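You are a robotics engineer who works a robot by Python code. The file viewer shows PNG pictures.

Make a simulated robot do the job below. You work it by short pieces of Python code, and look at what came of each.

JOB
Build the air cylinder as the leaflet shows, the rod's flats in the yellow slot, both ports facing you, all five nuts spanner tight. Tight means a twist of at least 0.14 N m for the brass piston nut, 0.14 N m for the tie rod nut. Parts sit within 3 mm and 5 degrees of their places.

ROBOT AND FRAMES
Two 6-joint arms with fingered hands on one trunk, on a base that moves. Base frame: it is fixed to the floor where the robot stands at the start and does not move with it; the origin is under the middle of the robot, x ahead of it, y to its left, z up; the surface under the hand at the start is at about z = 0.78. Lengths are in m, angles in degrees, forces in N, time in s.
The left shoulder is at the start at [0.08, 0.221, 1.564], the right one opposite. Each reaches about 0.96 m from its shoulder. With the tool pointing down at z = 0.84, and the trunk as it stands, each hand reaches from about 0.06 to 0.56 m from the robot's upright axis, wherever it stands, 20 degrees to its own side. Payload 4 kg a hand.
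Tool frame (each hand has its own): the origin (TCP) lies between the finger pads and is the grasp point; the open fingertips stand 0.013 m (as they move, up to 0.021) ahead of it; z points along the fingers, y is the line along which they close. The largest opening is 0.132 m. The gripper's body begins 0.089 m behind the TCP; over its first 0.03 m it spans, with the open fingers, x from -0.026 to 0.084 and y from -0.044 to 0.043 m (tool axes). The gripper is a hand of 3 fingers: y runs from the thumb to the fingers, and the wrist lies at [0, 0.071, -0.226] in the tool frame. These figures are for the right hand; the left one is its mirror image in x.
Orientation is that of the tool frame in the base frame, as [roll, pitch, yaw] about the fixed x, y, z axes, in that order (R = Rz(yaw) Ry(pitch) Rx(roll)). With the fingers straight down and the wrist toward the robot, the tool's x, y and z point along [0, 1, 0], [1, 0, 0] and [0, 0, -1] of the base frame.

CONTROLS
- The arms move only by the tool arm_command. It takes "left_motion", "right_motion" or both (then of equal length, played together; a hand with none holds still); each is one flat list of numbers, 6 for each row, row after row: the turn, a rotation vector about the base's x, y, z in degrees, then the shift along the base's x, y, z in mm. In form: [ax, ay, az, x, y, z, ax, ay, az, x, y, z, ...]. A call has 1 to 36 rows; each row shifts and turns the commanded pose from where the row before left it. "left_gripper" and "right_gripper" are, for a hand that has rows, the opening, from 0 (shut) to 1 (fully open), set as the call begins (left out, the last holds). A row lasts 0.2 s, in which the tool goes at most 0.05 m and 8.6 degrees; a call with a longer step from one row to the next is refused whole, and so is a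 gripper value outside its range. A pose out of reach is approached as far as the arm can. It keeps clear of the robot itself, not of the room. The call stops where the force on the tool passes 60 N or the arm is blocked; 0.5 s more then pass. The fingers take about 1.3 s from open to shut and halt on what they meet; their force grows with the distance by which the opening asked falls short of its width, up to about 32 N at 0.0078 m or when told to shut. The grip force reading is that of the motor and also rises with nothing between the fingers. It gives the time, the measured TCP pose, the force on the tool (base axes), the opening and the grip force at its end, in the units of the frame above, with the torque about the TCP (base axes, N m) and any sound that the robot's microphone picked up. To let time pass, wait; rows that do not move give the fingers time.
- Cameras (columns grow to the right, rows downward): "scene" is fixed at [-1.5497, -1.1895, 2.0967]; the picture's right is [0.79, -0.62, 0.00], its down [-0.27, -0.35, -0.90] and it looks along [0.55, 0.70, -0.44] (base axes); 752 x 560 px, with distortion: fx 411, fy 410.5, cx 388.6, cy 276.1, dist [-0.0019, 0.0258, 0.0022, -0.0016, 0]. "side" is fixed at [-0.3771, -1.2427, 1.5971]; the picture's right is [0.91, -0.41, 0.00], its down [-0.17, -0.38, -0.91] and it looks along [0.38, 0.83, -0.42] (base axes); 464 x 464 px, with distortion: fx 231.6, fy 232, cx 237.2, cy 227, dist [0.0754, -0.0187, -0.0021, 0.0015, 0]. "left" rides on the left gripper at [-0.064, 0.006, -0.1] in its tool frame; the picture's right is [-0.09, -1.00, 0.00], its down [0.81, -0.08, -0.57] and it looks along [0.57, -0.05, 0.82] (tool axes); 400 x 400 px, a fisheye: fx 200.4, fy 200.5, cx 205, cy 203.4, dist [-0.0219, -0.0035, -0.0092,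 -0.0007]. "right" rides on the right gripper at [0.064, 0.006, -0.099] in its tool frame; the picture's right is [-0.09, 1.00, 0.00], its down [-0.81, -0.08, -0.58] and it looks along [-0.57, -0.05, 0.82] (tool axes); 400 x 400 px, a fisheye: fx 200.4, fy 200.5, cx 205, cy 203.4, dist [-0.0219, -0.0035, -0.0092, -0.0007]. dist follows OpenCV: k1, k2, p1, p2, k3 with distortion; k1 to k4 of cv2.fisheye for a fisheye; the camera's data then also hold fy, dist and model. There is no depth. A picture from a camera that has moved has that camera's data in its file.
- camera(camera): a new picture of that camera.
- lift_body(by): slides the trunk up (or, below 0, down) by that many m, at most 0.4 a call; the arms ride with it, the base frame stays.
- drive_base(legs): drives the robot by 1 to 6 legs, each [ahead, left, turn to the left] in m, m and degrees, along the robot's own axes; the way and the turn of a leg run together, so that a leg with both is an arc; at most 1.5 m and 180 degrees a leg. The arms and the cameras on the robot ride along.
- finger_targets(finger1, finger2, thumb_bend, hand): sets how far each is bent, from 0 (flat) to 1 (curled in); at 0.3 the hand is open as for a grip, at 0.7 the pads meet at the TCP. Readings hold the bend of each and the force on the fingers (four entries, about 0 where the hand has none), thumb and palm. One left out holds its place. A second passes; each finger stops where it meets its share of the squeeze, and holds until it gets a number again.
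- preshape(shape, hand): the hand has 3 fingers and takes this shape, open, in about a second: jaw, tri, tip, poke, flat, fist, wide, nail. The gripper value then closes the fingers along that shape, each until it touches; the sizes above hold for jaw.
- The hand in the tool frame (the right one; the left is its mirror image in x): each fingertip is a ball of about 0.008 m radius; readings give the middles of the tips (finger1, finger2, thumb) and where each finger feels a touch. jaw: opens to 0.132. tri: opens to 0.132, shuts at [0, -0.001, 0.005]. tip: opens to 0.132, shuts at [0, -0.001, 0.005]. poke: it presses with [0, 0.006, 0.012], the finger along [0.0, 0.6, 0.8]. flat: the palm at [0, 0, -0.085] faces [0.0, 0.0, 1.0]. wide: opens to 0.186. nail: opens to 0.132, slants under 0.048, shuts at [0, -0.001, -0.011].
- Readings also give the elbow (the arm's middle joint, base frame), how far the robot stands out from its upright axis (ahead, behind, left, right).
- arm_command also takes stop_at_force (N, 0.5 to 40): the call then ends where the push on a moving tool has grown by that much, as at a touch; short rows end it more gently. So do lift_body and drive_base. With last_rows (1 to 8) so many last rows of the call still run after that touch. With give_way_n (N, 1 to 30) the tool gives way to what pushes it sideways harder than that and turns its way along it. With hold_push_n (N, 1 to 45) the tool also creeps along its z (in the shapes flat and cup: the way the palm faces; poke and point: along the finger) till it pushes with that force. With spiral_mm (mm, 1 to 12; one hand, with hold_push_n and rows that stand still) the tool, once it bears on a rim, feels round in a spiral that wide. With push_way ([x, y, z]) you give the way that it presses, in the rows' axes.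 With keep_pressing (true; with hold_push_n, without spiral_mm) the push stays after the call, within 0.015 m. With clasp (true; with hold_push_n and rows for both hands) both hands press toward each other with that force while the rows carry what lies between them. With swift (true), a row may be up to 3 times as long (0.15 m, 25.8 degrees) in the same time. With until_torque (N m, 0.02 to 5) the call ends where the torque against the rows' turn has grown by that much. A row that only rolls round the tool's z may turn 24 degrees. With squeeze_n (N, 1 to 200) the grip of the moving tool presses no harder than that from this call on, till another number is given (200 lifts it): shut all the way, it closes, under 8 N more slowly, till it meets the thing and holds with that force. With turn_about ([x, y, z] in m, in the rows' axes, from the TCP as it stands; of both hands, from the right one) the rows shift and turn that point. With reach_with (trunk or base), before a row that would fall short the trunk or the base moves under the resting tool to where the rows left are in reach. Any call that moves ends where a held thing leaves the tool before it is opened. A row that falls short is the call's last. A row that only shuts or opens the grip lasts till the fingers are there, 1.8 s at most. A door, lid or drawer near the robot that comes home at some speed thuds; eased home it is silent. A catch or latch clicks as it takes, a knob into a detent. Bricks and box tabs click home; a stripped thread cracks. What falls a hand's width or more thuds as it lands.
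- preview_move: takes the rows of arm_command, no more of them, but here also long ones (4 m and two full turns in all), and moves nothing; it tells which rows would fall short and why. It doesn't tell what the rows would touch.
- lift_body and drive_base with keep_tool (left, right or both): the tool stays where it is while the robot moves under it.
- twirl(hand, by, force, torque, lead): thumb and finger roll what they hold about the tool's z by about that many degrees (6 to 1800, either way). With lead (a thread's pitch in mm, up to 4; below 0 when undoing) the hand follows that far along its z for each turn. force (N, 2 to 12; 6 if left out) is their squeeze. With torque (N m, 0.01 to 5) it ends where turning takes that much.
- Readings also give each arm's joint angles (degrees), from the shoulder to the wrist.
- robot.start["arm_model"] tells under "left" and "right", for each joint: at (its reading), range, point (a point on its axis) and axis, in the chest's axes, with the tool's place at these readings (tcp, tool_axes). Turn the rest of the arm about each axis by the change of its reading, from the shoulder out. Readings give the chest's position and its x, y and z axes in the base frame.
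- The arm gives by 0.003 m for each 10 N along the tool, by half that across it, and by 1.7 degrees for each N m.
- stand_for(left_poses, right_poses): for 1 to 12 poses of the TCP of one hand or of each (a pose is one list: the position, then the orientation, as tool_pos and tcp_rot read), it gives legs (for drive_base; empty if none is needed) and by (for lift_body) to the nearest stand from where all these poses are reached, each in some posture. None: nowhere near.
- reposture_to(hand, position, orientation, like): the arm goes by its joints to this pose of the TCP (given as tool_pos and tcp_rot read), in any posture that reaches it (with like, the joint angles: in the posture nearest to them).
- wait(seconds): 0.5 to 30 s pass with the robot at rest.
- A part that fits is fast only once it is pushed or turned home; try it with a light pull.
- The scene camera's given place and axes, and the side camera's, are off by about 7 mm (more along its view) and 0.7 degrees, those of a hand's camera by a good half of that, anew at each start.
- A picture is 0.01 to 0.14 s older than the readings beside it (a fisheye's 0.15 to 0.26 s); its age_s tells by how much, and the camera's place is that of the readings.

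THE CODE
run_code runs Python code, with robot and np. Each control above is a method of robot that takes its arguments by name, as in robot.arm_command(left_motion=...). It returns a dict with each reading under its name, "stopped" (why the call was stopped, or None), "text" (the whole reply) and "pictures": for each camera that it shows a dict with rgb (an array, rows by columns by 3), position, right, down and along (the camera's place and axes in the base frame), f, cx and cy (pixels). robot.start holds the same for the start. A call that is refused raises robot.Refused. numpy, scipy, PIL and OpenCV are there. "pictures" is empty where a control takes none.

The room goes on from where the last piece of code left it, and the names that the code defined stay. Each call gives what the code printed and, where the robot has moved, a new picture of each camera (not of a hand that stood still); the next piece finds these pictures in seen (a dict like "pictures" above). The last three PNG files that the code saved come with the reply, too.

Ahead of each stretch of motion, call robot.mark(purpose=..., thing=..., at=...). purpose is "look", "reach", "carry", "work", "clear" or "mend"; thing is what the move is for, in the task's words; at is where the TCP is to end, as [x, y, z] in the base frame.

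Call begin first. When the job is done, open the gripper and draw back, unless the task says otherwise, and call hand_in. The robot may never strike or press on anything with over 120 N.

Request:
begin()

```text
The code runs in /workdir/runs/start0.
clock: 0.0
left_tool_pos: [0.5294, 0.536, 0.9847]
left_tcp_rot: [-179.7, 0.0, 89.9]
left_force: [-0.5, -0.7, -0.6]
left_moment: [-0.03, 0.02, -0.01]
left_opening: 0.1317
left_finger_force: 0.1
left_shape: jaw
left_bend: [0.3, 0.3, 0.3]
left_finger forces: [0.1, 0.0, 0.0, 0.0, 0.0, 0.0]
left_fingertips: [[-0.0119, 0.0728, 0.0043], [0.0117, 0.0733, 0.0044], [-0.0001, -0.0754, 0.0041]]
left_joint angles: [31.4, 40.5, 0.0, 40.4, -21.5, -114.8, -34.4]
left_elbow: [0.3112, 0.3632, 1.3014]
right_tool_pos: [0.6254, -0.3046, 0.9863]
right_tcp_rot: [-179.9, 0.0, 90.0]
right_force: [-0.5, -0.4, -0.2]
right_moment: [0.0, 0.01, 0.0]
right_opening: 0.132
right_finger_force: 0.0
right_shape: jaw
right_bend: [0.3, 0.3, 0.3]
right_finger forces: [0.1, 0.1, 0.1, 0.0, 0.0, 0.0]
right_fingertips: [[0.0128, 0.0737, 0.0053], [-0.0117, 0.074, 0.0051], [-0.0004, -0.0753, 0.004]]
right_joint angles: [7.9, 45.9, 0.0, 30.6, -5.6, -116.0, -8.6]
right_elbow: [0.3718, -0.2625, 1.3305]
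trunk travel left (down, up): [-0.817, 0.023]
robot x, y, heading: [-0.0009, 0.002, 0.0]
stands out: [0.756, 0.29, 0.591, 0.349]
chest position: [0.0053, 0.0017, 1.5642]
chest axes: [[1.0, 0.0, -0.0035], [0.0, 1.0, -0.0007], [0.0035, 0.0007, 1.0]]
at 0 s; pictures: scene, right, left, side
```

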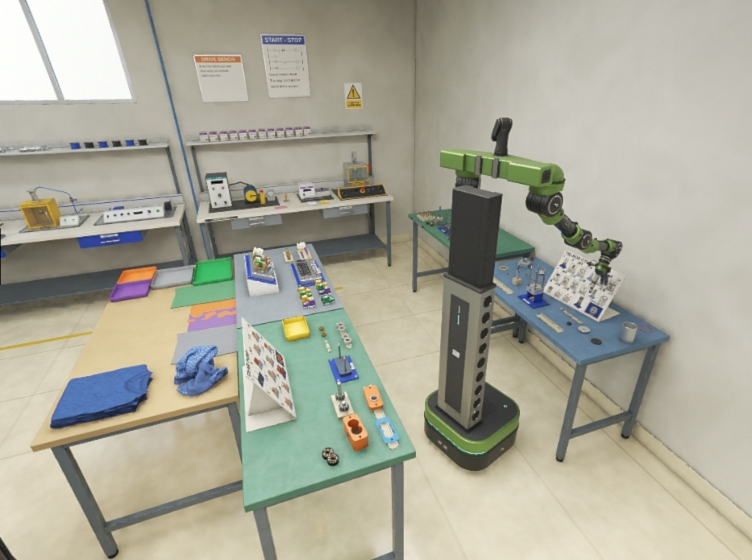

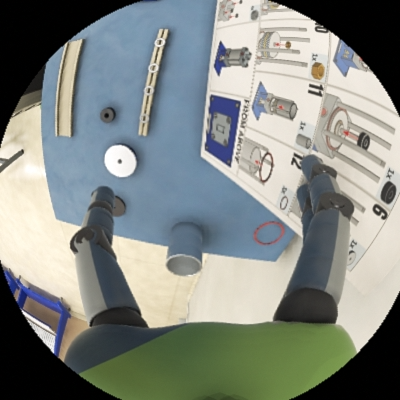

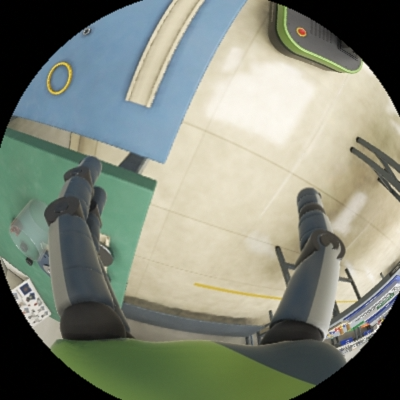

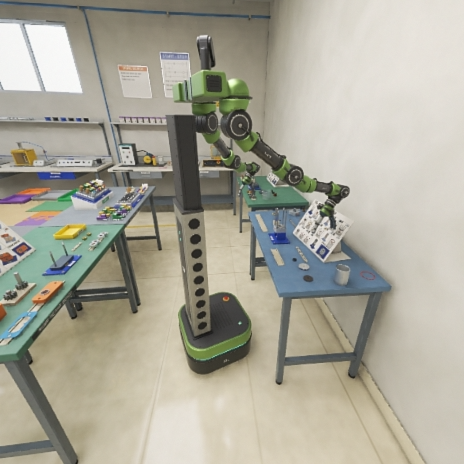

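```python
import cv2, json
from PIL import Image
print(robot.start.keys())
P=robot.start['pictures']
for k,v in P.items():
    print(k,{a:(b.shape if a=='rgb' else b) for a,b in v.items()})
def save(img,name,crop=None,s=3):
    if crop: x0,y0,x1,y1=crop; img=img[y0:y1,x0:x1]
    im=cv2.resize(np.ascontiguousarray(img),None,fx=s,fy=s,interpolation=cv2.INTER_CUBIC)
    Image.fromarray(im).save(name)
save(P['scene']['rgb'],'a.png',(480,220,690,380),6)
save(P['side']['rgb'],'b.png',(230,160,400,310),7)
save(P['right']['rgb'],'c.png',None,3)
print(robot.start['arm_model'])
print([m for m in dir(robot) if not m.startswith('_')])
```

```text
dict_keys(['stopped', 'text', 'clock', 'left_tool_pos', 'left_tcp_rot', 'left_force', 'left_moment', 'left_opening', 'left_finger_force', 'left_shape', 'left_bend', 'left_finger forces', 'left_fingertips', 'left_joint angles', 'left_elbow', 'right_tool_pos', 'right_tcp_rot', 'right_force', 'right_moment', 'right_opening', 'right_finger_force', 'right_shape', 'right_bend', 'right_finger forces', 'right_fingertips', 'right_joint angles', 'right_elbow', 'trunk travel left (down, up)', 'robot x, y, heading', 'stands out', 'chest position', 'chest axes', 'pictures', 'arm_model'])
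scene {'position': array([-1.5497, -1.1895,  2.0967]), 'right': array([ 0.7866, -0.6174,  0.    ]), 'down': array([-0.274 , -0.349 , -0.8962]), 'along': array([ 0.5533,  0.7049, -0.4437]), 'f': 411.0, 'cx': 388.6, 'cy': 276.1, 'fy': 410.5, 'dist': array([-0.0019,  0.0258,  0.0022, -0.0016,  0.    ]), 'model': 'radial', 'age_s': 0.102, 'rgb': (560, 752, 3)}
right {'position': array([ 0.6325, -0.2389,  1.0865]), 'right': array([ 0.9957, -0.0932, -0.002 ]), 'down': array([-0.0751, -0.815 ,  0.5747]), 'along': array([-0.0552, -0.5721, -0.8184]), 'f': 200.4, 'cx': 205.0, 'cy': 203.4, 'fy': 200.5, 'dist': array([-0.0219, -0.0035, -0.0092, -0.0007]), 'model': 'fisheye', 'age_s': 0.183, 'rgb': (400, 400, 3)}
left {'position': array([0.5338, 0.4707, 1.0834]), 'right': array([-9.957e-01, -9.300e-02,  6.000e-04]), 'down': array([-0.0758,  0.8153,  0.5741]), 'along': array([-0.0538,  0.5716, -0.8188]), 'f': 200.4, 'cx': 205.0, 'cy': 203.4, 'fy': 200.5, 'dist': array([-0.0219, -0.0035, -0.0092, -0.0007]), 'model': 'fisheye', 'age_s': 0.207, 'rgb': (400, 400, 3)}
side {'position': array([-0.3771, -1.2427,  1.5971]), 'right': array([ 0.9099, -0.4148,  0.    ]), 'down': array([-0.1743, -0.3824, -0.9074]), 'along': array([ 0.3764,  0.8256, -0.4203]), 'f': 231.6, 'cx': 237.2, 'cy': 227.0, 'fy': 232.0, 'dist': array([ 0.0754, -0.0187, -0.0021,  0.0015,  0.    ]), 'model': 'radial', 'age_s': 0.051, 'rgb': (464, 464, 3)}
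{'left': {'at': [31.35, 40.49, 0.0, 40.39, -21.53, -114.78, -34.44], 'range': [[-107.0, 107.0], [-66.0, 124.0], [0.0, 0.0], [2.0, 147.0], [-164.0, 164.0], [-115.0, 115.0], [-172.0, 172.0]], 'point': [[0.0742, 0.2197, 0.1042], [0.0745, 0.2198, 0.0005], [0.1372, 0.2579, -0.0848], [0.308, 0.3617, -0.2591], [0.3954, 0.4148, -0.3135], [0.5916, 0.5343, -0.3496], [0.5469, 0.5343, -0.4035]], 'axis': [[-0.0035, -0.0007, 1.0], [0.5203, -0.854, 0.0013], [0.0, 0.0, 0.0], [0.5203, -0.854, 0.0013], [-0.8438, -0.5138, 0.1551], [0.4356, -0.8244, -0.3615], [0.6384, -0.0002, 0.7697]], 'slides': [False, False, False, False, False, False, False], 'tcp': [0.5222, 0.5344, -0.5756], 'tool_axes': [[-0.0004, 1.0, 0.0006], [1.0, 0.0004, 0.0057], [0.0057, 0.0006, -1.0]]}, 'right': {'at': [7.91, 45.88, 0.0, 30.59, -5.63, -115.98, -8.55], 'range': [[-107.0, 107.0], [-66.0, 124.0], [0.0, 0.0], [2.0, 147.0], [-164.0, 164.0], [-115.0, 115.0], [-172.0, 172.0]], 'point': [[0.0742, -0.2219, 0.1039], [0.0745, -0.2219, 0.0003], [0.1548, -0.2329, -0.0778], [0.3682, -0.2624, -0.2326], [0.465, -0.2757, -0.2947], [0.6891, -0.3068, -0.3484], [0.6444, -0.3068, -0.4023]], 'axis': [[0.0035, 0.0007, -1.0], [-0.1376, -0.9905, -0.0011], [0.0, 0.0, 0.0], [-0.1376, -0.9905, -0.0011], [0.9638, -0.1336, -0.2306], [-0.1145, -0.9889, 0.0943], [-0.6385, 0.0006, -0.7696]], 'slides': [False, False, False, False, False, False, False], 'tcp': [0.6197, -0.3067, -0.5744], 'tool_axes': [[0.0001, 1.0, 0.0007], [1.0, -0.0001, 0.0056], [0.0056, 0.0007, -1.0]]}}
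['Refused', 'start']
at 0 s; pictures: a.png, b.png, c.png
```

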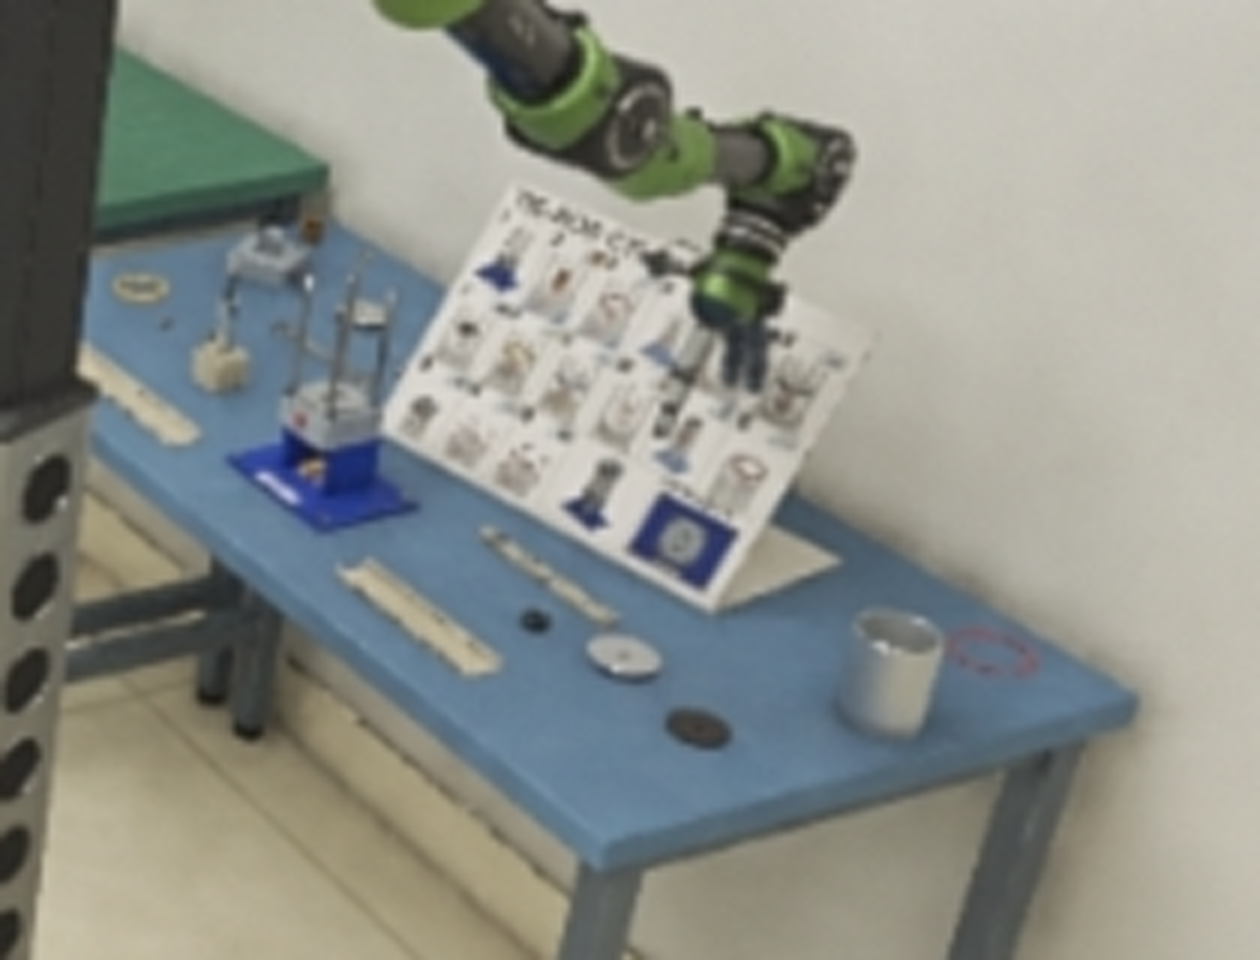

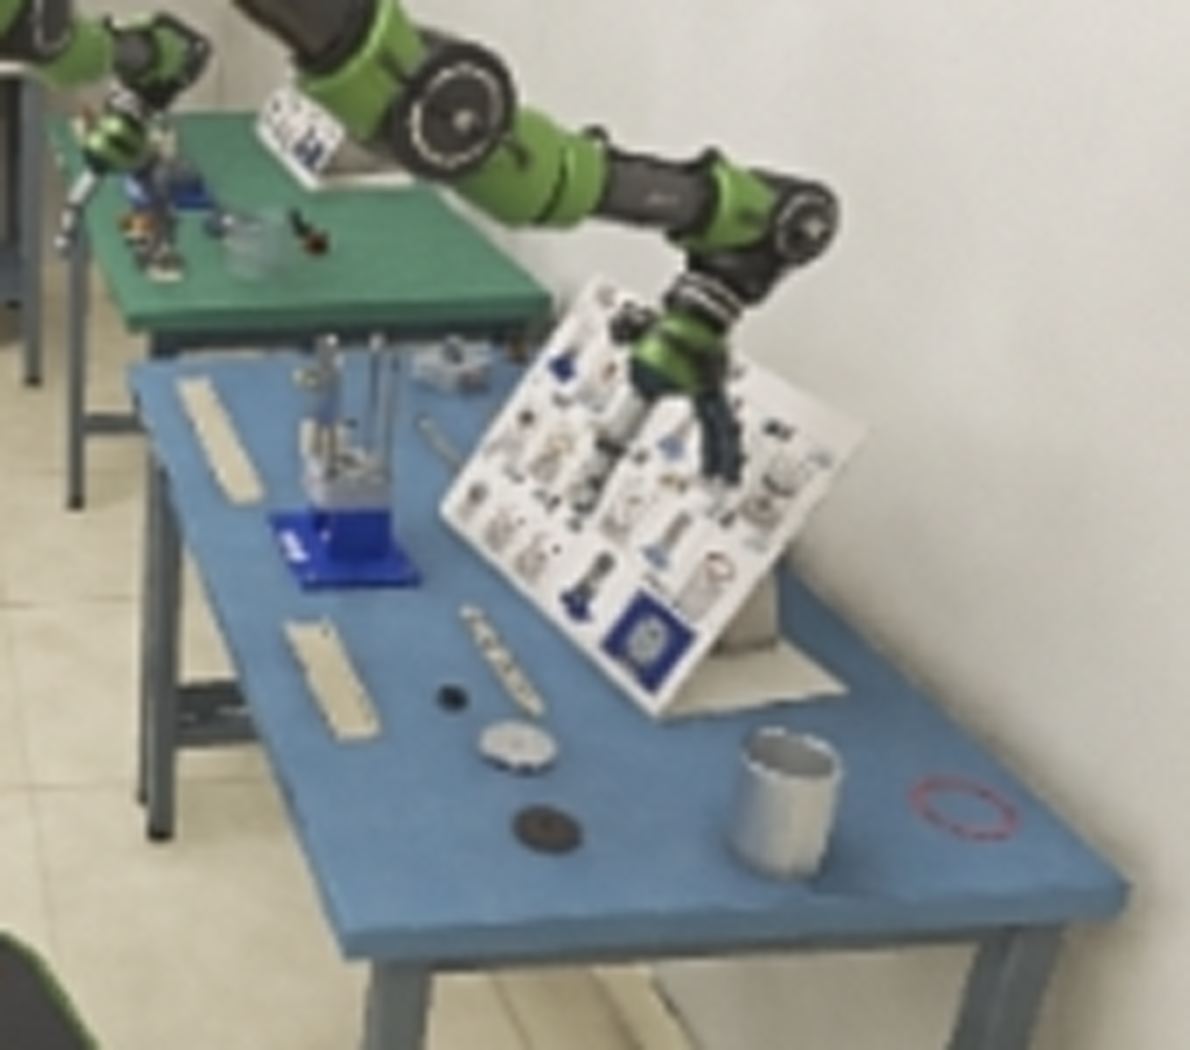

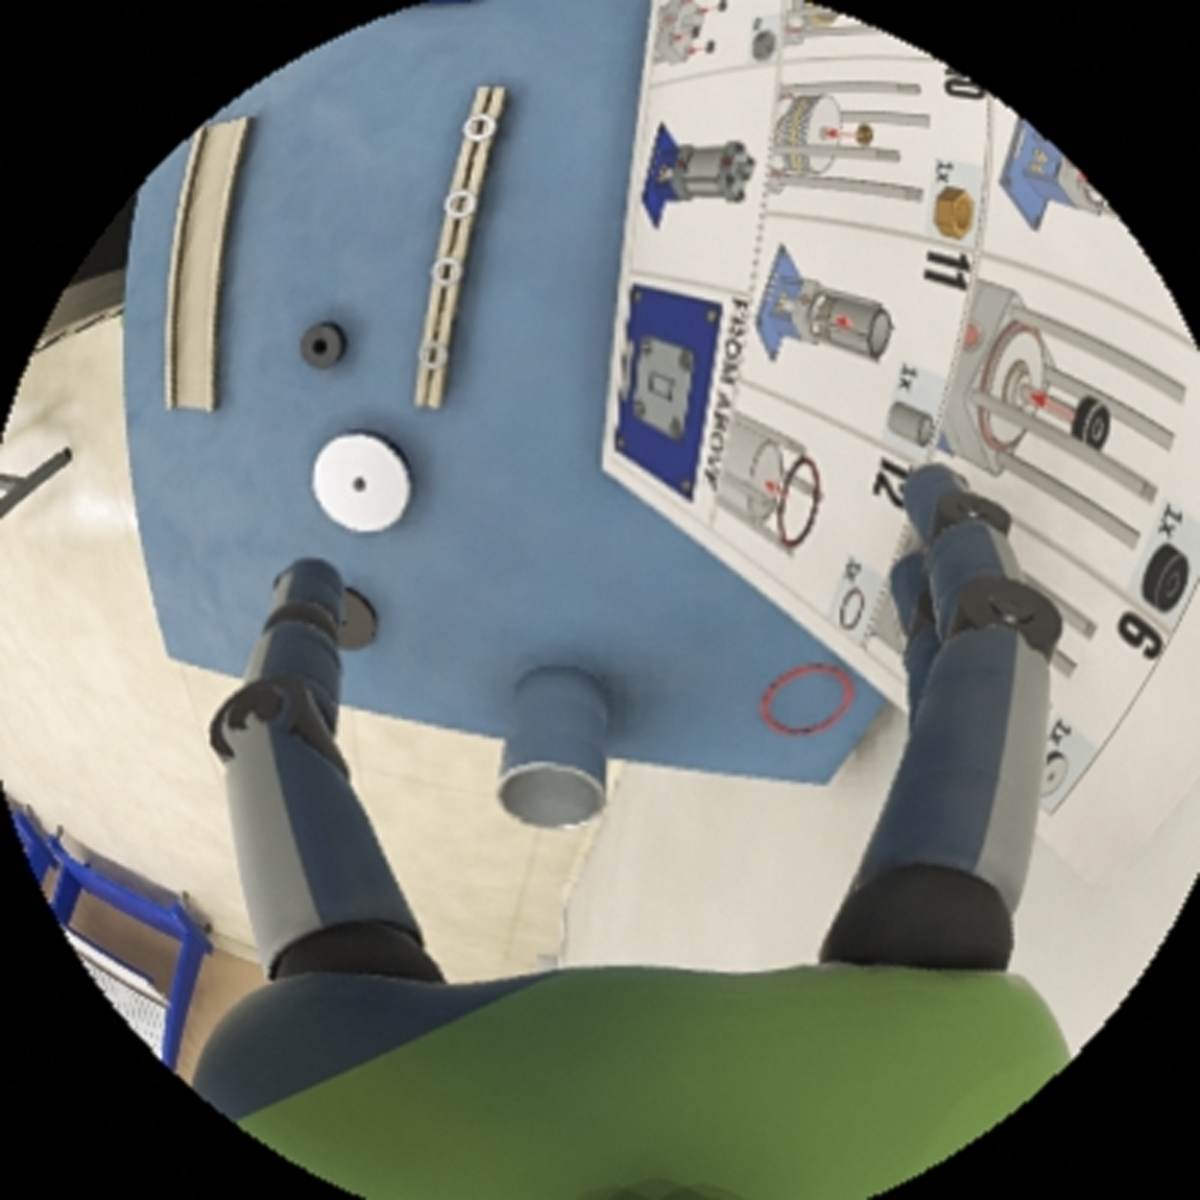

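```python
from scipy.spatial.transform import Rotation as Rot
np.set_printoptions(precision=4,suppress=True,linewidth=160)
def camR(c): 
    M=np.stack([c['right'],c['down'],c['along']],1).astype(float)
    u,s,vt=np.linalg.svd(M); return u@vt
def proj(c,X):
    X=np.asarray(X,float); sh=X.shape[:-1]; X=X.reshape(-1,3)
    p=(X-c['position'])@camR(c)
    d=c['dist']
    if c['model']=='fisheye':
        r=np.hypot(p[:,0],p[:,1]); th=np.arctan2(r,p[:,2])
        thd=th*(1+d[0]*th**2+d[1]*th**4+d[2]*th**6+d[3]*th**8)
        thd=np.where(th>1.35,5,thd)
        s=thd/np.maximum(r,1e-12); x=p[:,0]*s; y=p[:,1]*s
    else:
        z=np.maximum(p[:,2],1e-3); a=p[:,0]/z; b=p[:,1]/z; r2=a*a+b*b
        k=1+d[0]*r2+d[1]*r2**2+d[4]*r2**3
        x=a*k+2*d[2]*a*b+d[3]*(r2+2*a*a); y=b*k+d[2]*(r2+2*b*b)+2*d[3]*a*b
    return np.stack([c['f']*x+c['cx'],c['fy']*y+c['cy']],1).reshape(sh+(2,))
def ray(c,uv):
    uv=np.asarray(uv,float).reshape(-1,2)
    K=np.array([[c['f'],0,c['cx']],[0,c['fy'],c['cy']],[0,0,1.]])
    if c['model']=='fisheye':
        x=(uv[:,0]-c['cx'])/c['f']; y=(uv[:,1]-c['cy'])/c['fy']; thd=np.hypot(x,y); d=c['dist']; th=thd.copy()
        for _ in range(30):
            th=thd/(1+d[0]*th**2+d[1]*th**4+d[2]*th**6+d[3]*th**8)
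        s=np.sin(th)/np.maximum(thd,1e-12); v=np.stack([x*s,y*s,np.cos(th)],1)
    else:
        n=cv2.undistortPoints(uv.reshape(-1,1,2),K,np.array(c['dist'],float)).reshape(-1,2)
        v=np.c_[n,np.ones(len(n))]; v/=np.linalg.norm(v,axis=1)[:,None]
    v=v@camR(c).T
    return v[0] if len(v)==1 else v
def onz(c,uv,z):
    v=np.atleast_2d(ray(c,uv)); t=(z-c['position'][2])/v[:,2]
    X=c['position']+v*t[:,None]
    return X[0] if len(X)==1 else X
def tri(*obs):
    A=np.zeros((3,3)); b=np.zeros(3)
    for c,uv in obs:
        v=ray(c,uv); M=np.eye(3)-np.outer(v,v); A+=M; b+=M@c['position']
    X=np.linalg.solve(A,b)
    return X,[np.round(proj(c,X)-np.array(uv),2) for c,uv in obs]
def plane_view(c,o,eu,ev,W,H,res):
    u,v=np.meshgrid(np.arange(W)*res,np.arange(H)*res)
    X=np.asarray(o)+u[...,None]*np.asarray(eu)+v[...,None]*np.asarray(ev)
    m=proj(c,X).astype(np.float32)
    return cv2.remap(np.ascontiguousarray(c['rgb']),m[...,0],m[...,1],cv2.INTER_CUBIC)
def top(c,x0,x1,y0,y1,z,res=0.001,grid=0.05,name=None):
    W=int((y1-y0)/res); H=int((x1-x0)/res)
    im=plane_view(c,[x1,y1,z],[0,-1,0],[-1,0,0],W,H,res).copy()
    if grid:
        for x in np.arange(np.ceil(x0/grid)*grid,x1,grid):
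            r=int(round((x1-x)/res)); cv2.line(im,(0,r),(12,r),(255,0,0),1); cv2.putText(im,'%.3f'%x,(14,r+4),0,0.4,(255,0,0),1)
            for y in np.arange(np.ceil(y0/grid)*grid,y1,grid):
                q=int(round((y1-y)/res)); cv2.drawMarker(im,(q,r),(255,0,0),cv2.MARKER_CROSS,5,1)
        for y in np.arange(np.ceil(y0/grid)*grid,y1,grid):
            q=int(round((y1-y)/res)); cv2.line(im,(q,0),(q,12),(255,0,0),1); cv2.putText(im,'%.3f'%y,(q-20,24),0,0.4,(255,0,0),1)
    if name: Image.fromarray(im).save(name)
    return im
P0=P
top(P['scene'],0.3,1.0,-0.75,0.65,0.78,0.001,0.1,'a.png')
top(P['right'],0.3,1.0,-0.75,0.05,0.78,0.0007,0.1,'b.png')
top(P['left'],0.3,1.0,0.1,0.8,0.78,0.0007,0.1,'c.png');
```

```text
at 0 s; pictures: a.png, b.png, c.png
```

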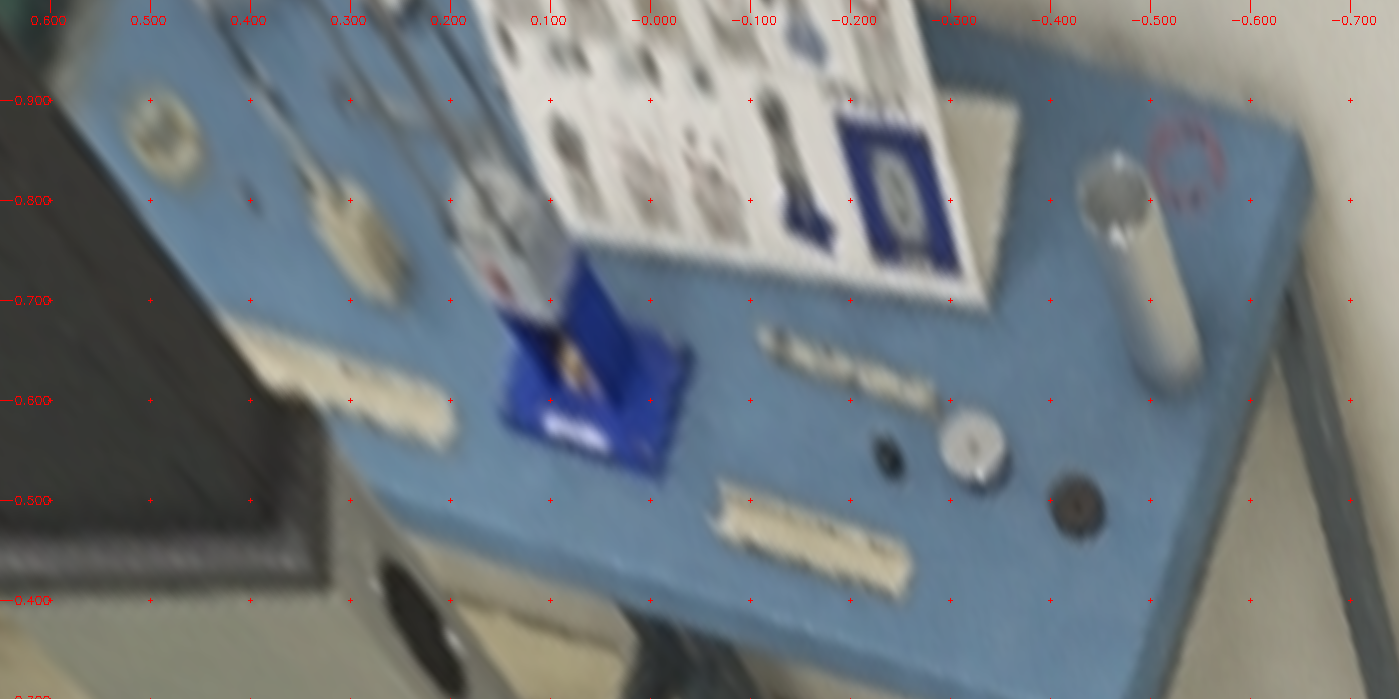

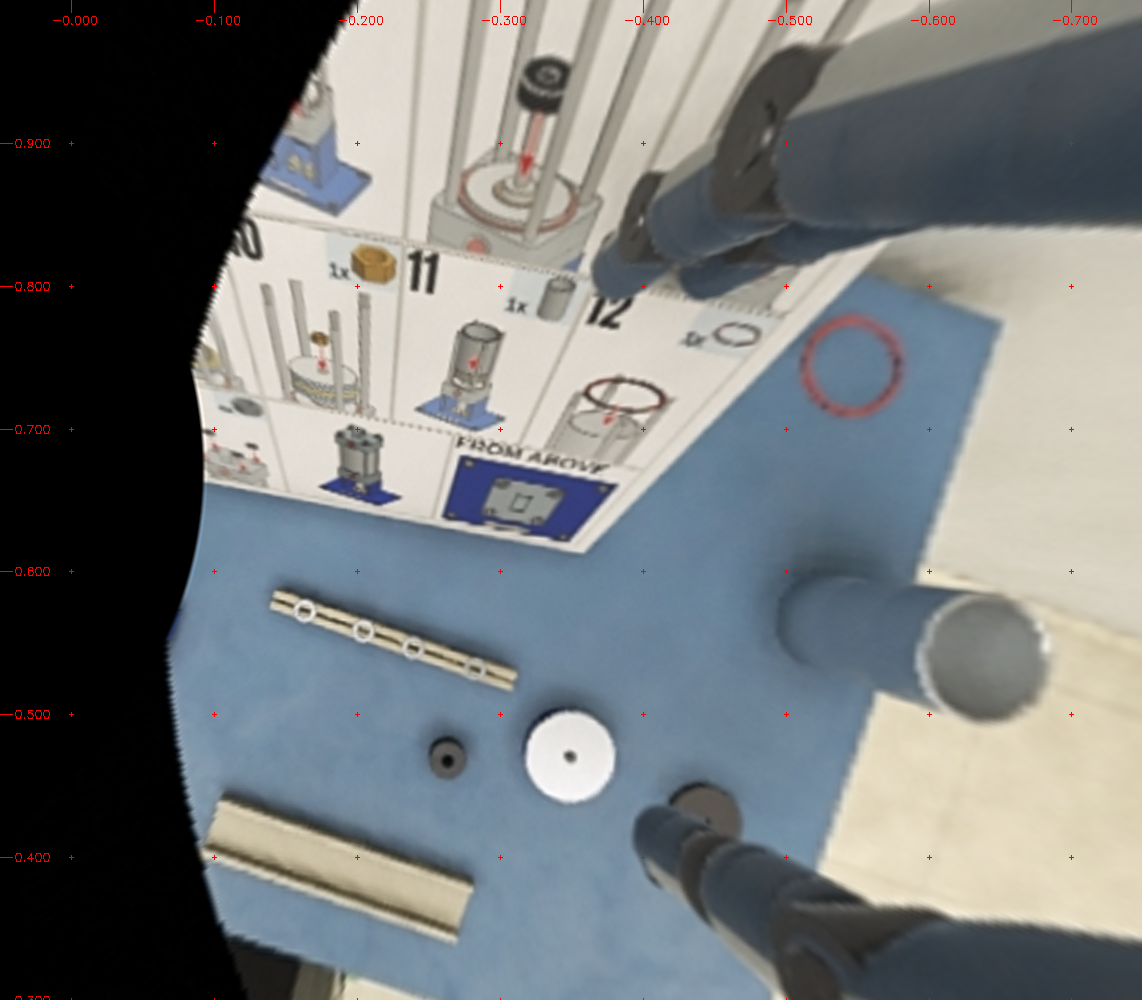

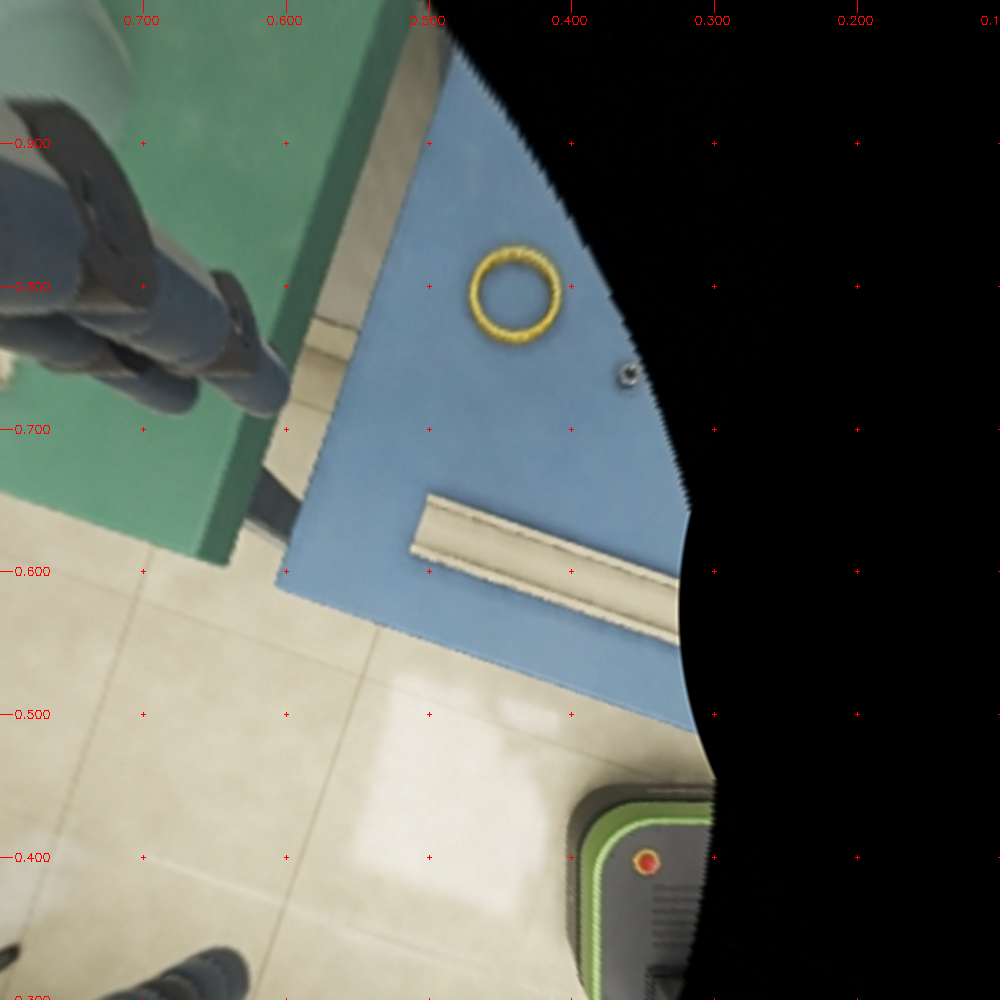

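```python
from scipy.optimize import least_squares
AM=robot.start['arm_model']
ST=dict(robot.start)
def eul(r): return Rot.from_euler('xyz',r,degrees=True).as_matrix()
def toeul(R): return Rot.from_matrix(R).as_euler('xyz',degrees=True)
def rv(v): return Rot.from_rotvec(np.radians(v)).as_matrix()
def Rz(a): return rv([0,0,a])
def orth(M):
    u,s,vt=np.linalg.svd(M); return u@vt
def chest(st=None):
    st=st or ST
    return np.array(st['chest position']),orth(np.array(st['chest axes']).T)
IDX=[0,1,3,4,5,6]
def fk(h,q,ch=None,pts=False):
    m=AM[h]; R=np.eye(3); t=np.zeros(3); PP=[]
    for i in range(7):
        p=np.array(m['point'][i]); PP.append(R@p+t)
        a=np.array(m['axis'][i])
        if np.linalg.norm(a)<.5: continue
        Ri=rv(a/np.linalg.norm(a)*(q[i]-m['at'][i]))
        t=R@(p-Ri@p)+t; R=R@Ri
    cp,cR=ch or chest()
    pos=cR@(R@np.array(m['tcp'])+t)+cp; RR=cR@R@orth(np.array(m['tool_axes']).T)
    if pts: return pos,RR,np.array([cR@p+cp for p in PP])
    return pos,RR
def ik(h,pos,R,q0,ch=None):
    rg=np.array(AM[h]['range'])[IDX]; ch=ch or chest()
    def f(x):
        q=np.zeros(7); q[IDX]=x; p,RR=fk(h,q,ch)
        return np.r_[(p-pos)*1000,np.degrees(Rot.from_matrix(RR@R.T).as_rotvec())*3]
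    x0=np.clip(np.array(q0,float)[IDX],rg[:,0]+.01,rg[:,1]-.01)
    s=least_squares(f,x0,bounds=(rg[:,0],rg[:,1]),max_nfev=60)
    q=np.zeros(7); q[IDX]=s.x
    return q,float(np.linalg.norm(s.fun))
def down(a):
    "tool z down, tool y (thumb->fingers) at heading a"
    y=np.array([np.cos(np.radians(a)),np.sin(np.radians(a)),0]); z=np.array([0,0,-1.]); return np.stack([np.cross(y,z),y,z],1)
for h in ['left','right']:
    p,R=fk(h,ST[h+'_joint angles']); print(p,ST[h+'_tool_pos'],toeul(R))
# hand camera in tool frame
CT={}
for h in ['left','right']:
    R=eul(ST[h+'_tcp_rot']); c=P0[h]
    CT[h]=(R.T@(c['position']-np.array(ST[h+'_tool_pos'])),R.T@camR(c)); print(CT[h])
# leaflet plane
cr=P0['right']
A=onz(cr,(603/3,468/3),0.782); B=onz(cr,(651/3,5/3),0.782); print(A,B)
eu=(A-B)/np.linalg.norm(A-B); print(eu,np.degrees(np.arctan2(eu[1],eu[0])))
back=np.cross([0,0,1],eu)
# side edge direction
for uv in [(700/3,545/3),(905/3,710/3)]:
    v=ray(cr,uv); t=((A-cr['position'])@eu)/(v@eu); X=cr['position']+t*v; d=X-A; print(X,np.degrees(np.arctan2(d[2],d@back)))
```

```text
[0.5253 0.5361 0.9865] [0.5294, 0.536, 0.9847] [179.858    0.0037  90.1157]
[ 0.6232 -0.3051  0.9881] [0.6254, -0.3046, 0.9863] [179.8657  -0.0591  90.0338]
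(array([-0.0653,  0.004 , -0.0987]), array([[-0.0947,  0.8151,  0.5715],
       [-0.9955, -0.0802, -0.0505],
       [ 0.0046, -0.5737,  0.8191]]))
(array([ 0.0657,  0.0069, -0.1002]), array([[-0.0932, -0.8149, -0.572 ],
       [ 0.9956, -0.0761, -0.0538],
       [ 0.0003, -0.5746,  0.8185]]))
[ 0.6143 -0.3578  0.782 ] [ 0.6625 -0.098   0.782 ]
[-0.1827 -0.9832  0.    ] -100.52942172116784
[ 0.6569 -0.3657  0.8612] 61.281568515858446
[ 0.7149 -0.3765  0.9591] 59.98074005150886
at 0 s; pictures: none, as the robot has not moved
```

```python
LU=np.cos(np.radians(60))*back+np.sin(np.radians(60))*np.array([0,0,1.]); LE=eu.copy(); LA=A.copy()
LN=np.cross(LE,LU); print(LN)
def leaf(c,name,u0=-0.45,u1=0.02,v0=-0.02,v1=0.33,res=0.0004):
    im=plane_view(c,LA+u0*LE+v1*LU,LE,-LU,int((u1-u0)/res),int((v1-v0)/res),res)
    if name: Image.fromarray(im).save(name)
    return im
leaf(P0['right'],'a.png'); leaf(P0['scene'],'b.png',-0.5,0.05,-0.05,0.4,0.0005)
# reach survey
def sols(h,pos,R,ch=None):
    out=[]
    for q4,q5,q6 in [(0,-90,0),(90,-60,90),(-90,-60,-90),(90,-60,-90),(-90,-60,90),(120,50,0),(-120,50,0),(0,-40,160),(0,-40,-160),(90,60,150),(-90,60,-150)]:
        q,e=ik(h,pos,R,[0,30,0,60,q4,q5,q6],ch)
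        if e<1 and not any(np.abs(q-o).max()<2 for o in out): out.append(q)
    return out
cp,cR=chest()
for dz in [-0.15]:
  for a in range(-180,180,30):
    print(dz,a,[np.round(q).astype(int).tolist() for q in sols('right',np.array([0.55,0.03,0.9]),down(a),(cp+[0,0,dz],cR))])
```

```text
[-0.8514  0.1583  0.5   ]
-0.15 -180 [[-32, 15, 0, 92, -21, -73, -148], [-32, 15, 0, 92, 159, 73, 32]]
-0.15 -150 []
-0.15 -120 [[-23, 15, 0, 92, 23, -74, 144], [-23, 15, 0, 91, -157, 74, -36]]
-0.15 -90 [[-21, 20, 0, 85, 37, -89, 115], [-21, 20, 0, 85, -143, 89, -65]]
-0.15 -60 [[-20, 26, 0, 76, 41, -105, 90], [-20, 26, 0, 76, -139, 105, -90]]
-0.15 -30 []
-0.15 0 []
-0.15 30 []
-0.15 60 []
-0.15 90 []
-0.15 120 [[-36, 25, 0, 77, -41, -103, -94], [-36, 25, 0, 77, 139, 103, 86]]
-0.15 150 [[-35, 19, 0, 86, -36, -86, -119], [-35, 19, 0, 86, 144, 86, 61]]
at 0 s; pictures: a.png, b.png
```

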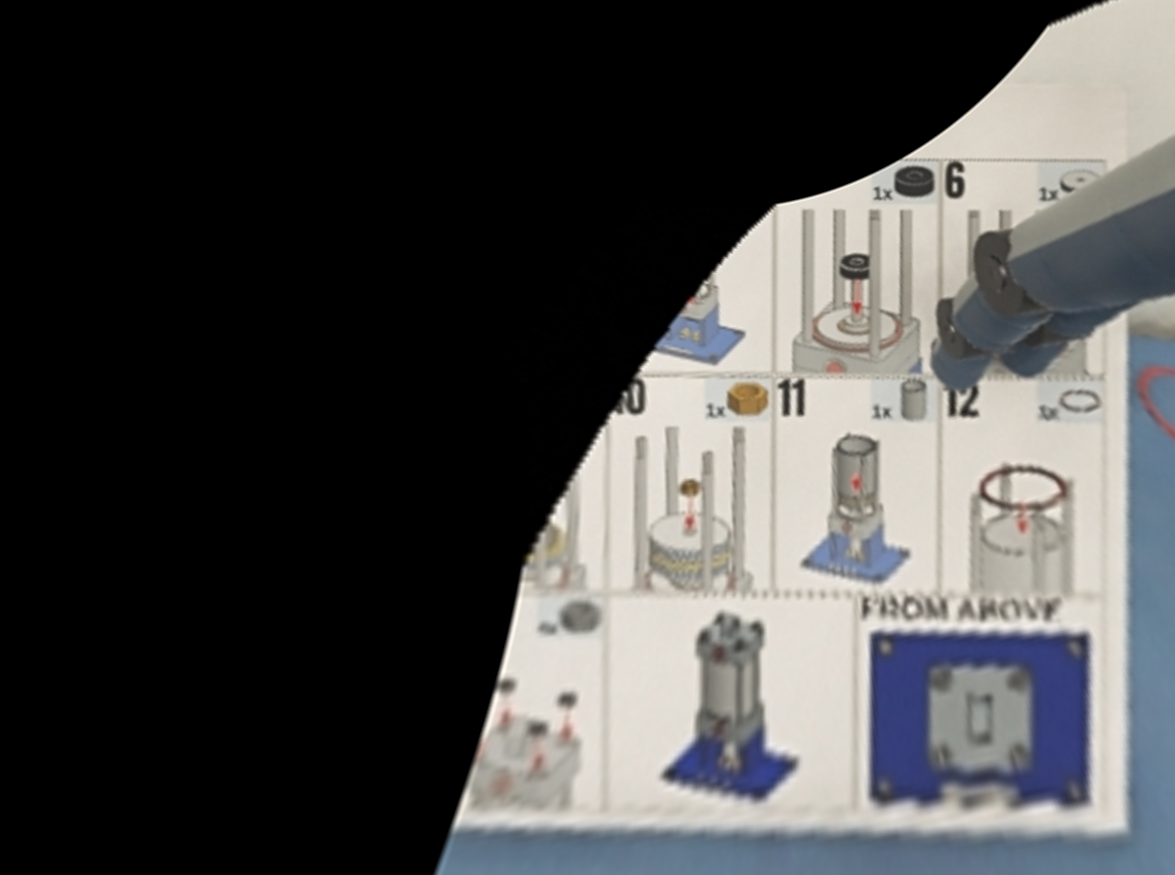

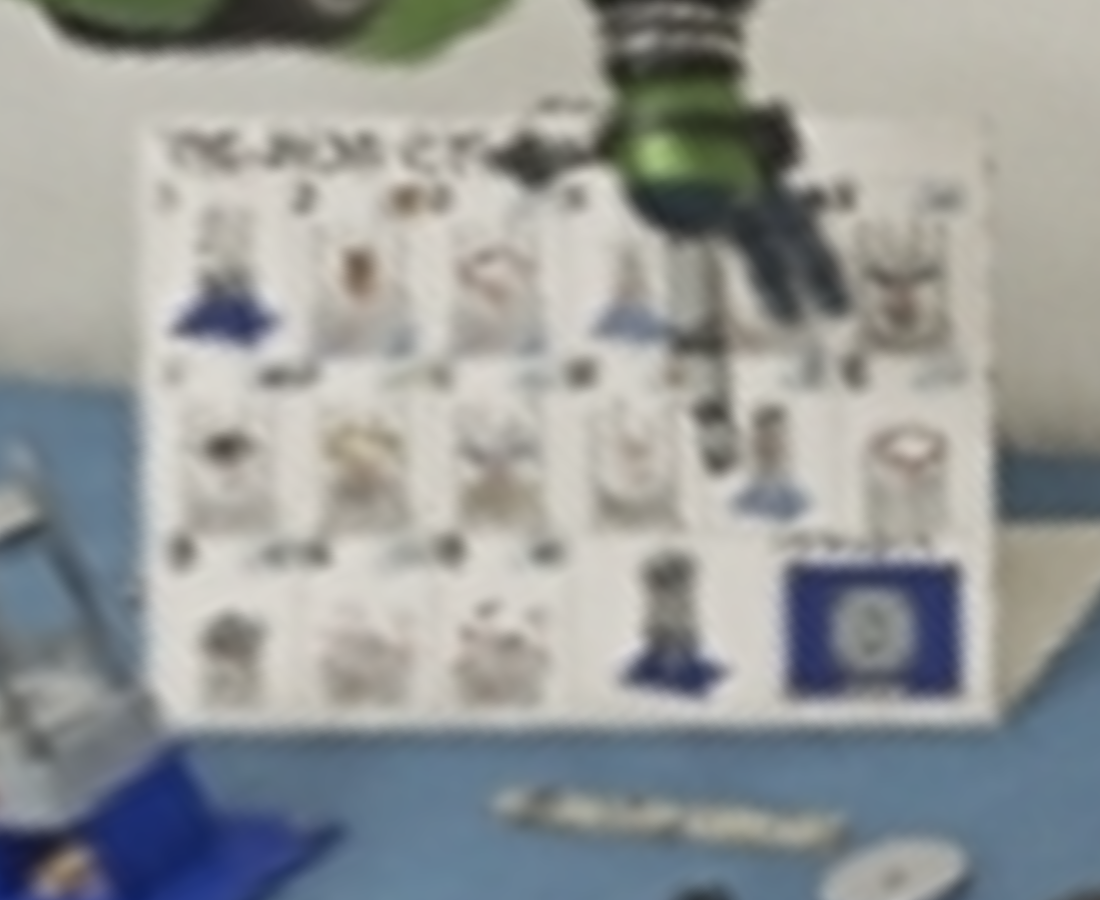

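```python
def sc(u,v): return (480+(u+.5)/6-.5,220+(v+.5)/6-.5)
def sd(u,v): return (230+(u+.5)/7-.5,160+(v+.5)/7-.5)
known={'yel':([0.794,0.439,0.784],sc(140,287),None),
'oring':([0.745,-0.546,0.781],sc(992,654),sd(964,806)),
'half':([0.472,-0.349,0.790],sc(624,655),sd(517,743)),
'mag':([0.426,-0.444,0.785],sc(698,726),sd(548,828)),
'bump':([0.469,-0.262,0.786],sc(535,619),sd(452,697)),
'LA':([0.614,-0.358,0.782],sc(714,610),sd(657,716)),
'nut':([0.738,0.359,0.783],sc(166,323),None),
'corner':([0.591,0.606,0.78],None,sd(133,372))}
def fitcam(c,XU):
    X=np.array([x for x,u in XU]); U=np.array([u for x,u in XU])
    def mk(p):
        d=dict(c); R=rv(p[:3])@camR(c); d['right'],d['down'],d['along']=R.T; d['position']=c['position']+p[3:]; return d
    s=least_squares(lambda p:np.r_[(proj(mk(p),X)-U).ravel()/0.4,p[:3]/0.7,p[3:]/0.008],np.zeros(6))
    print(s.x,np.round(proj(mk(s.x),X)-U,2).tolist()); return mk(s.x)
SC=fitcam(P0['scene'],[(v[0],v[1]) for v in known.values() if v[1]])
SD=fitcam(P0['side'],[(v[0],v[2]) for v in known.values() if v[2]])
for n,a,b in [('bush',sc(312,230),sd(517,348)),('cap',sc(268,262),sd(452,370)),('head',sc(330,415),sd(347,482)),('rodtop',sc(352,270),sd(378,340)),('barreltop',sc(897,628),sd(790,752))]:
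    print(n,tri((SC,a),(SD,b)))
for n,a,z in [('bush',sc(312,230),.79),('cap',sc(268,262),.80),('holder',sc(220,368),.795),('half2',sc(366,315),.79),('spanner',sc(282,328),.782),('plateNL',sc(228,461),.785),('plateNR',sc(325,527),.785),('plateFR',sc(418,504),.785)]:
    print(n,onz(SC,a,z))
top(SC,0.3,1.15,-0.75,0.7,0.785,0.001,0.1,'a.png');
```

```text
[ 0.5786  0.9702 -0.338   0.0146  0.0081 -0.0144] [[0.55, -0.06], [-1.32, -0.67], [0.37, 0.13], [0.57, -0.03], [0.05, 0.29], [-0.39, 0.52], [0.47, -0.1]]
[ 0.206   0.2417  0.0152  0.0093 -0.0039 -0.012 ] [[-0.71, -0.4], [0.38, 0.29], [0.47, -0.15], [0.04, 0.26], [0.03, 0.55], [-0.06, -0.53]]
bush (array([1.057 , 0.3829, 0.8056]), [array([ 0.13, -0.43]), array([-0.13,  0.34])])
cap (array([0.938 , 0.3642, 0.802 ]), [array([ 0.06, -0.25]), array([-0.07,  0.2 ])])
head (array([0.5405, 0.0207, 0.8661]), [array([ 0.  , -0.02]), array([-0.01,  0.02])])
rodtop (array([0.5832, 0.0462, 1.0078]), [array([-0.03,  0.1 ]), array([ 0.03, -0.08])])
barreltop (array([ 0.5654, -0.5282,  0.8703]), [array([-0.  ,  0.17]), array([ 0.03, -0.17])])
bush [1.081 0.398 0.79 ]
cap [0.9377 0.3643 0.8   ]
holder [0.6646 0.2354 0.795 ]
half2 [0.9172 0.213  0.79  ]
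spanner [0.8277 0.2651 0.782 ]
plateNL [0.5082 0.1103 0.785 ]
plateNR [ 0.4687 -0.0344  0.785 ]
plateFR [ 0.5803 -0.0687  0.785 ]
at 0 s; pictures: a.png
```

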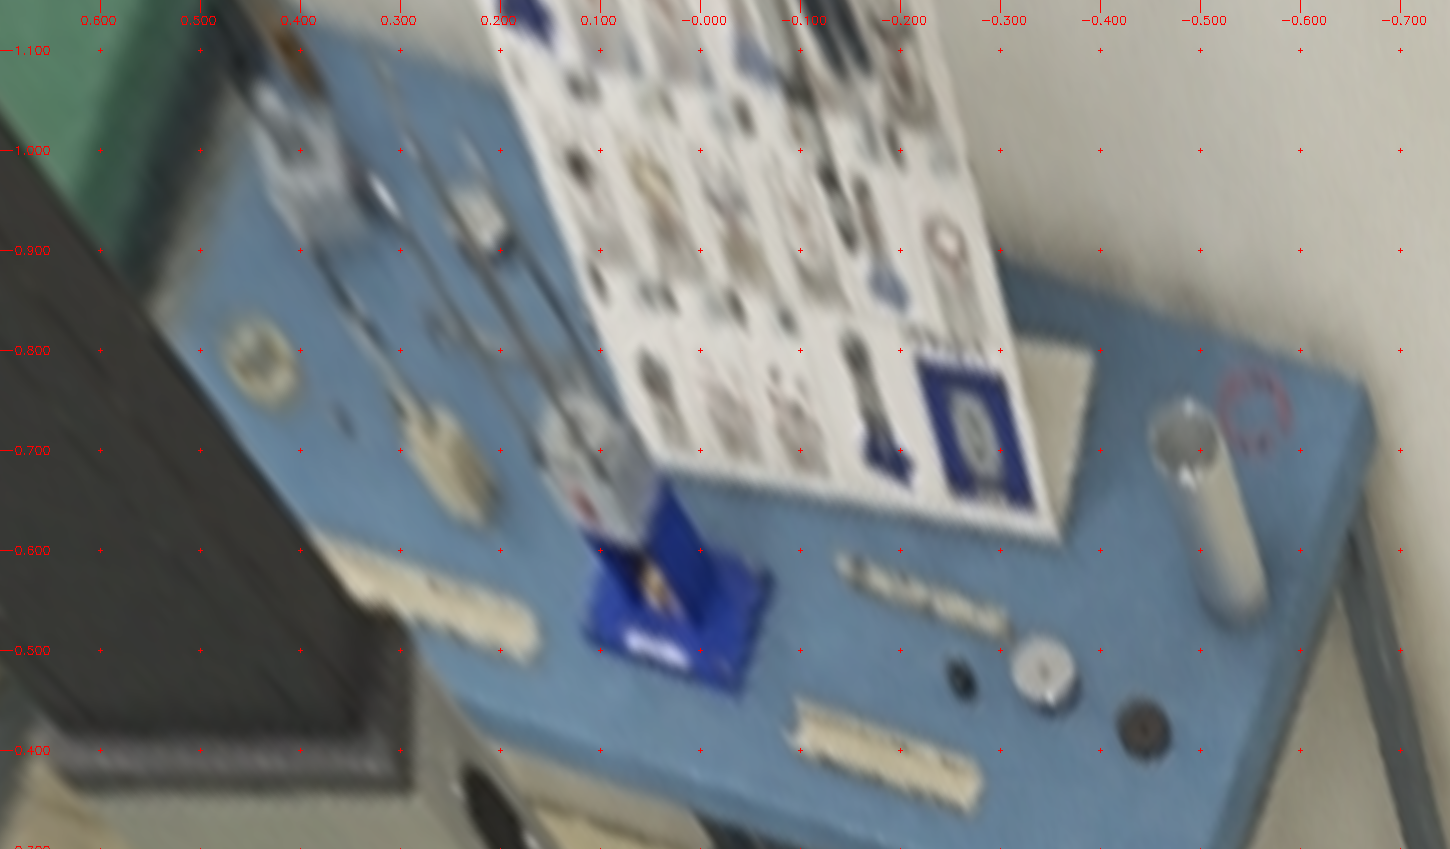

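```python
save(P0['scene']['rgb'],'a.png',(400,200,690,490),4)
save(P0['side']['rgb'],'b.png',(150,150,400,400),5)
top(SD,-0.5,1.1,-0.8,0.8,0.25,0.0016,0.1,'c.png');
```

```text
at 0 s; pictures: a.png, b.png, c.png
```

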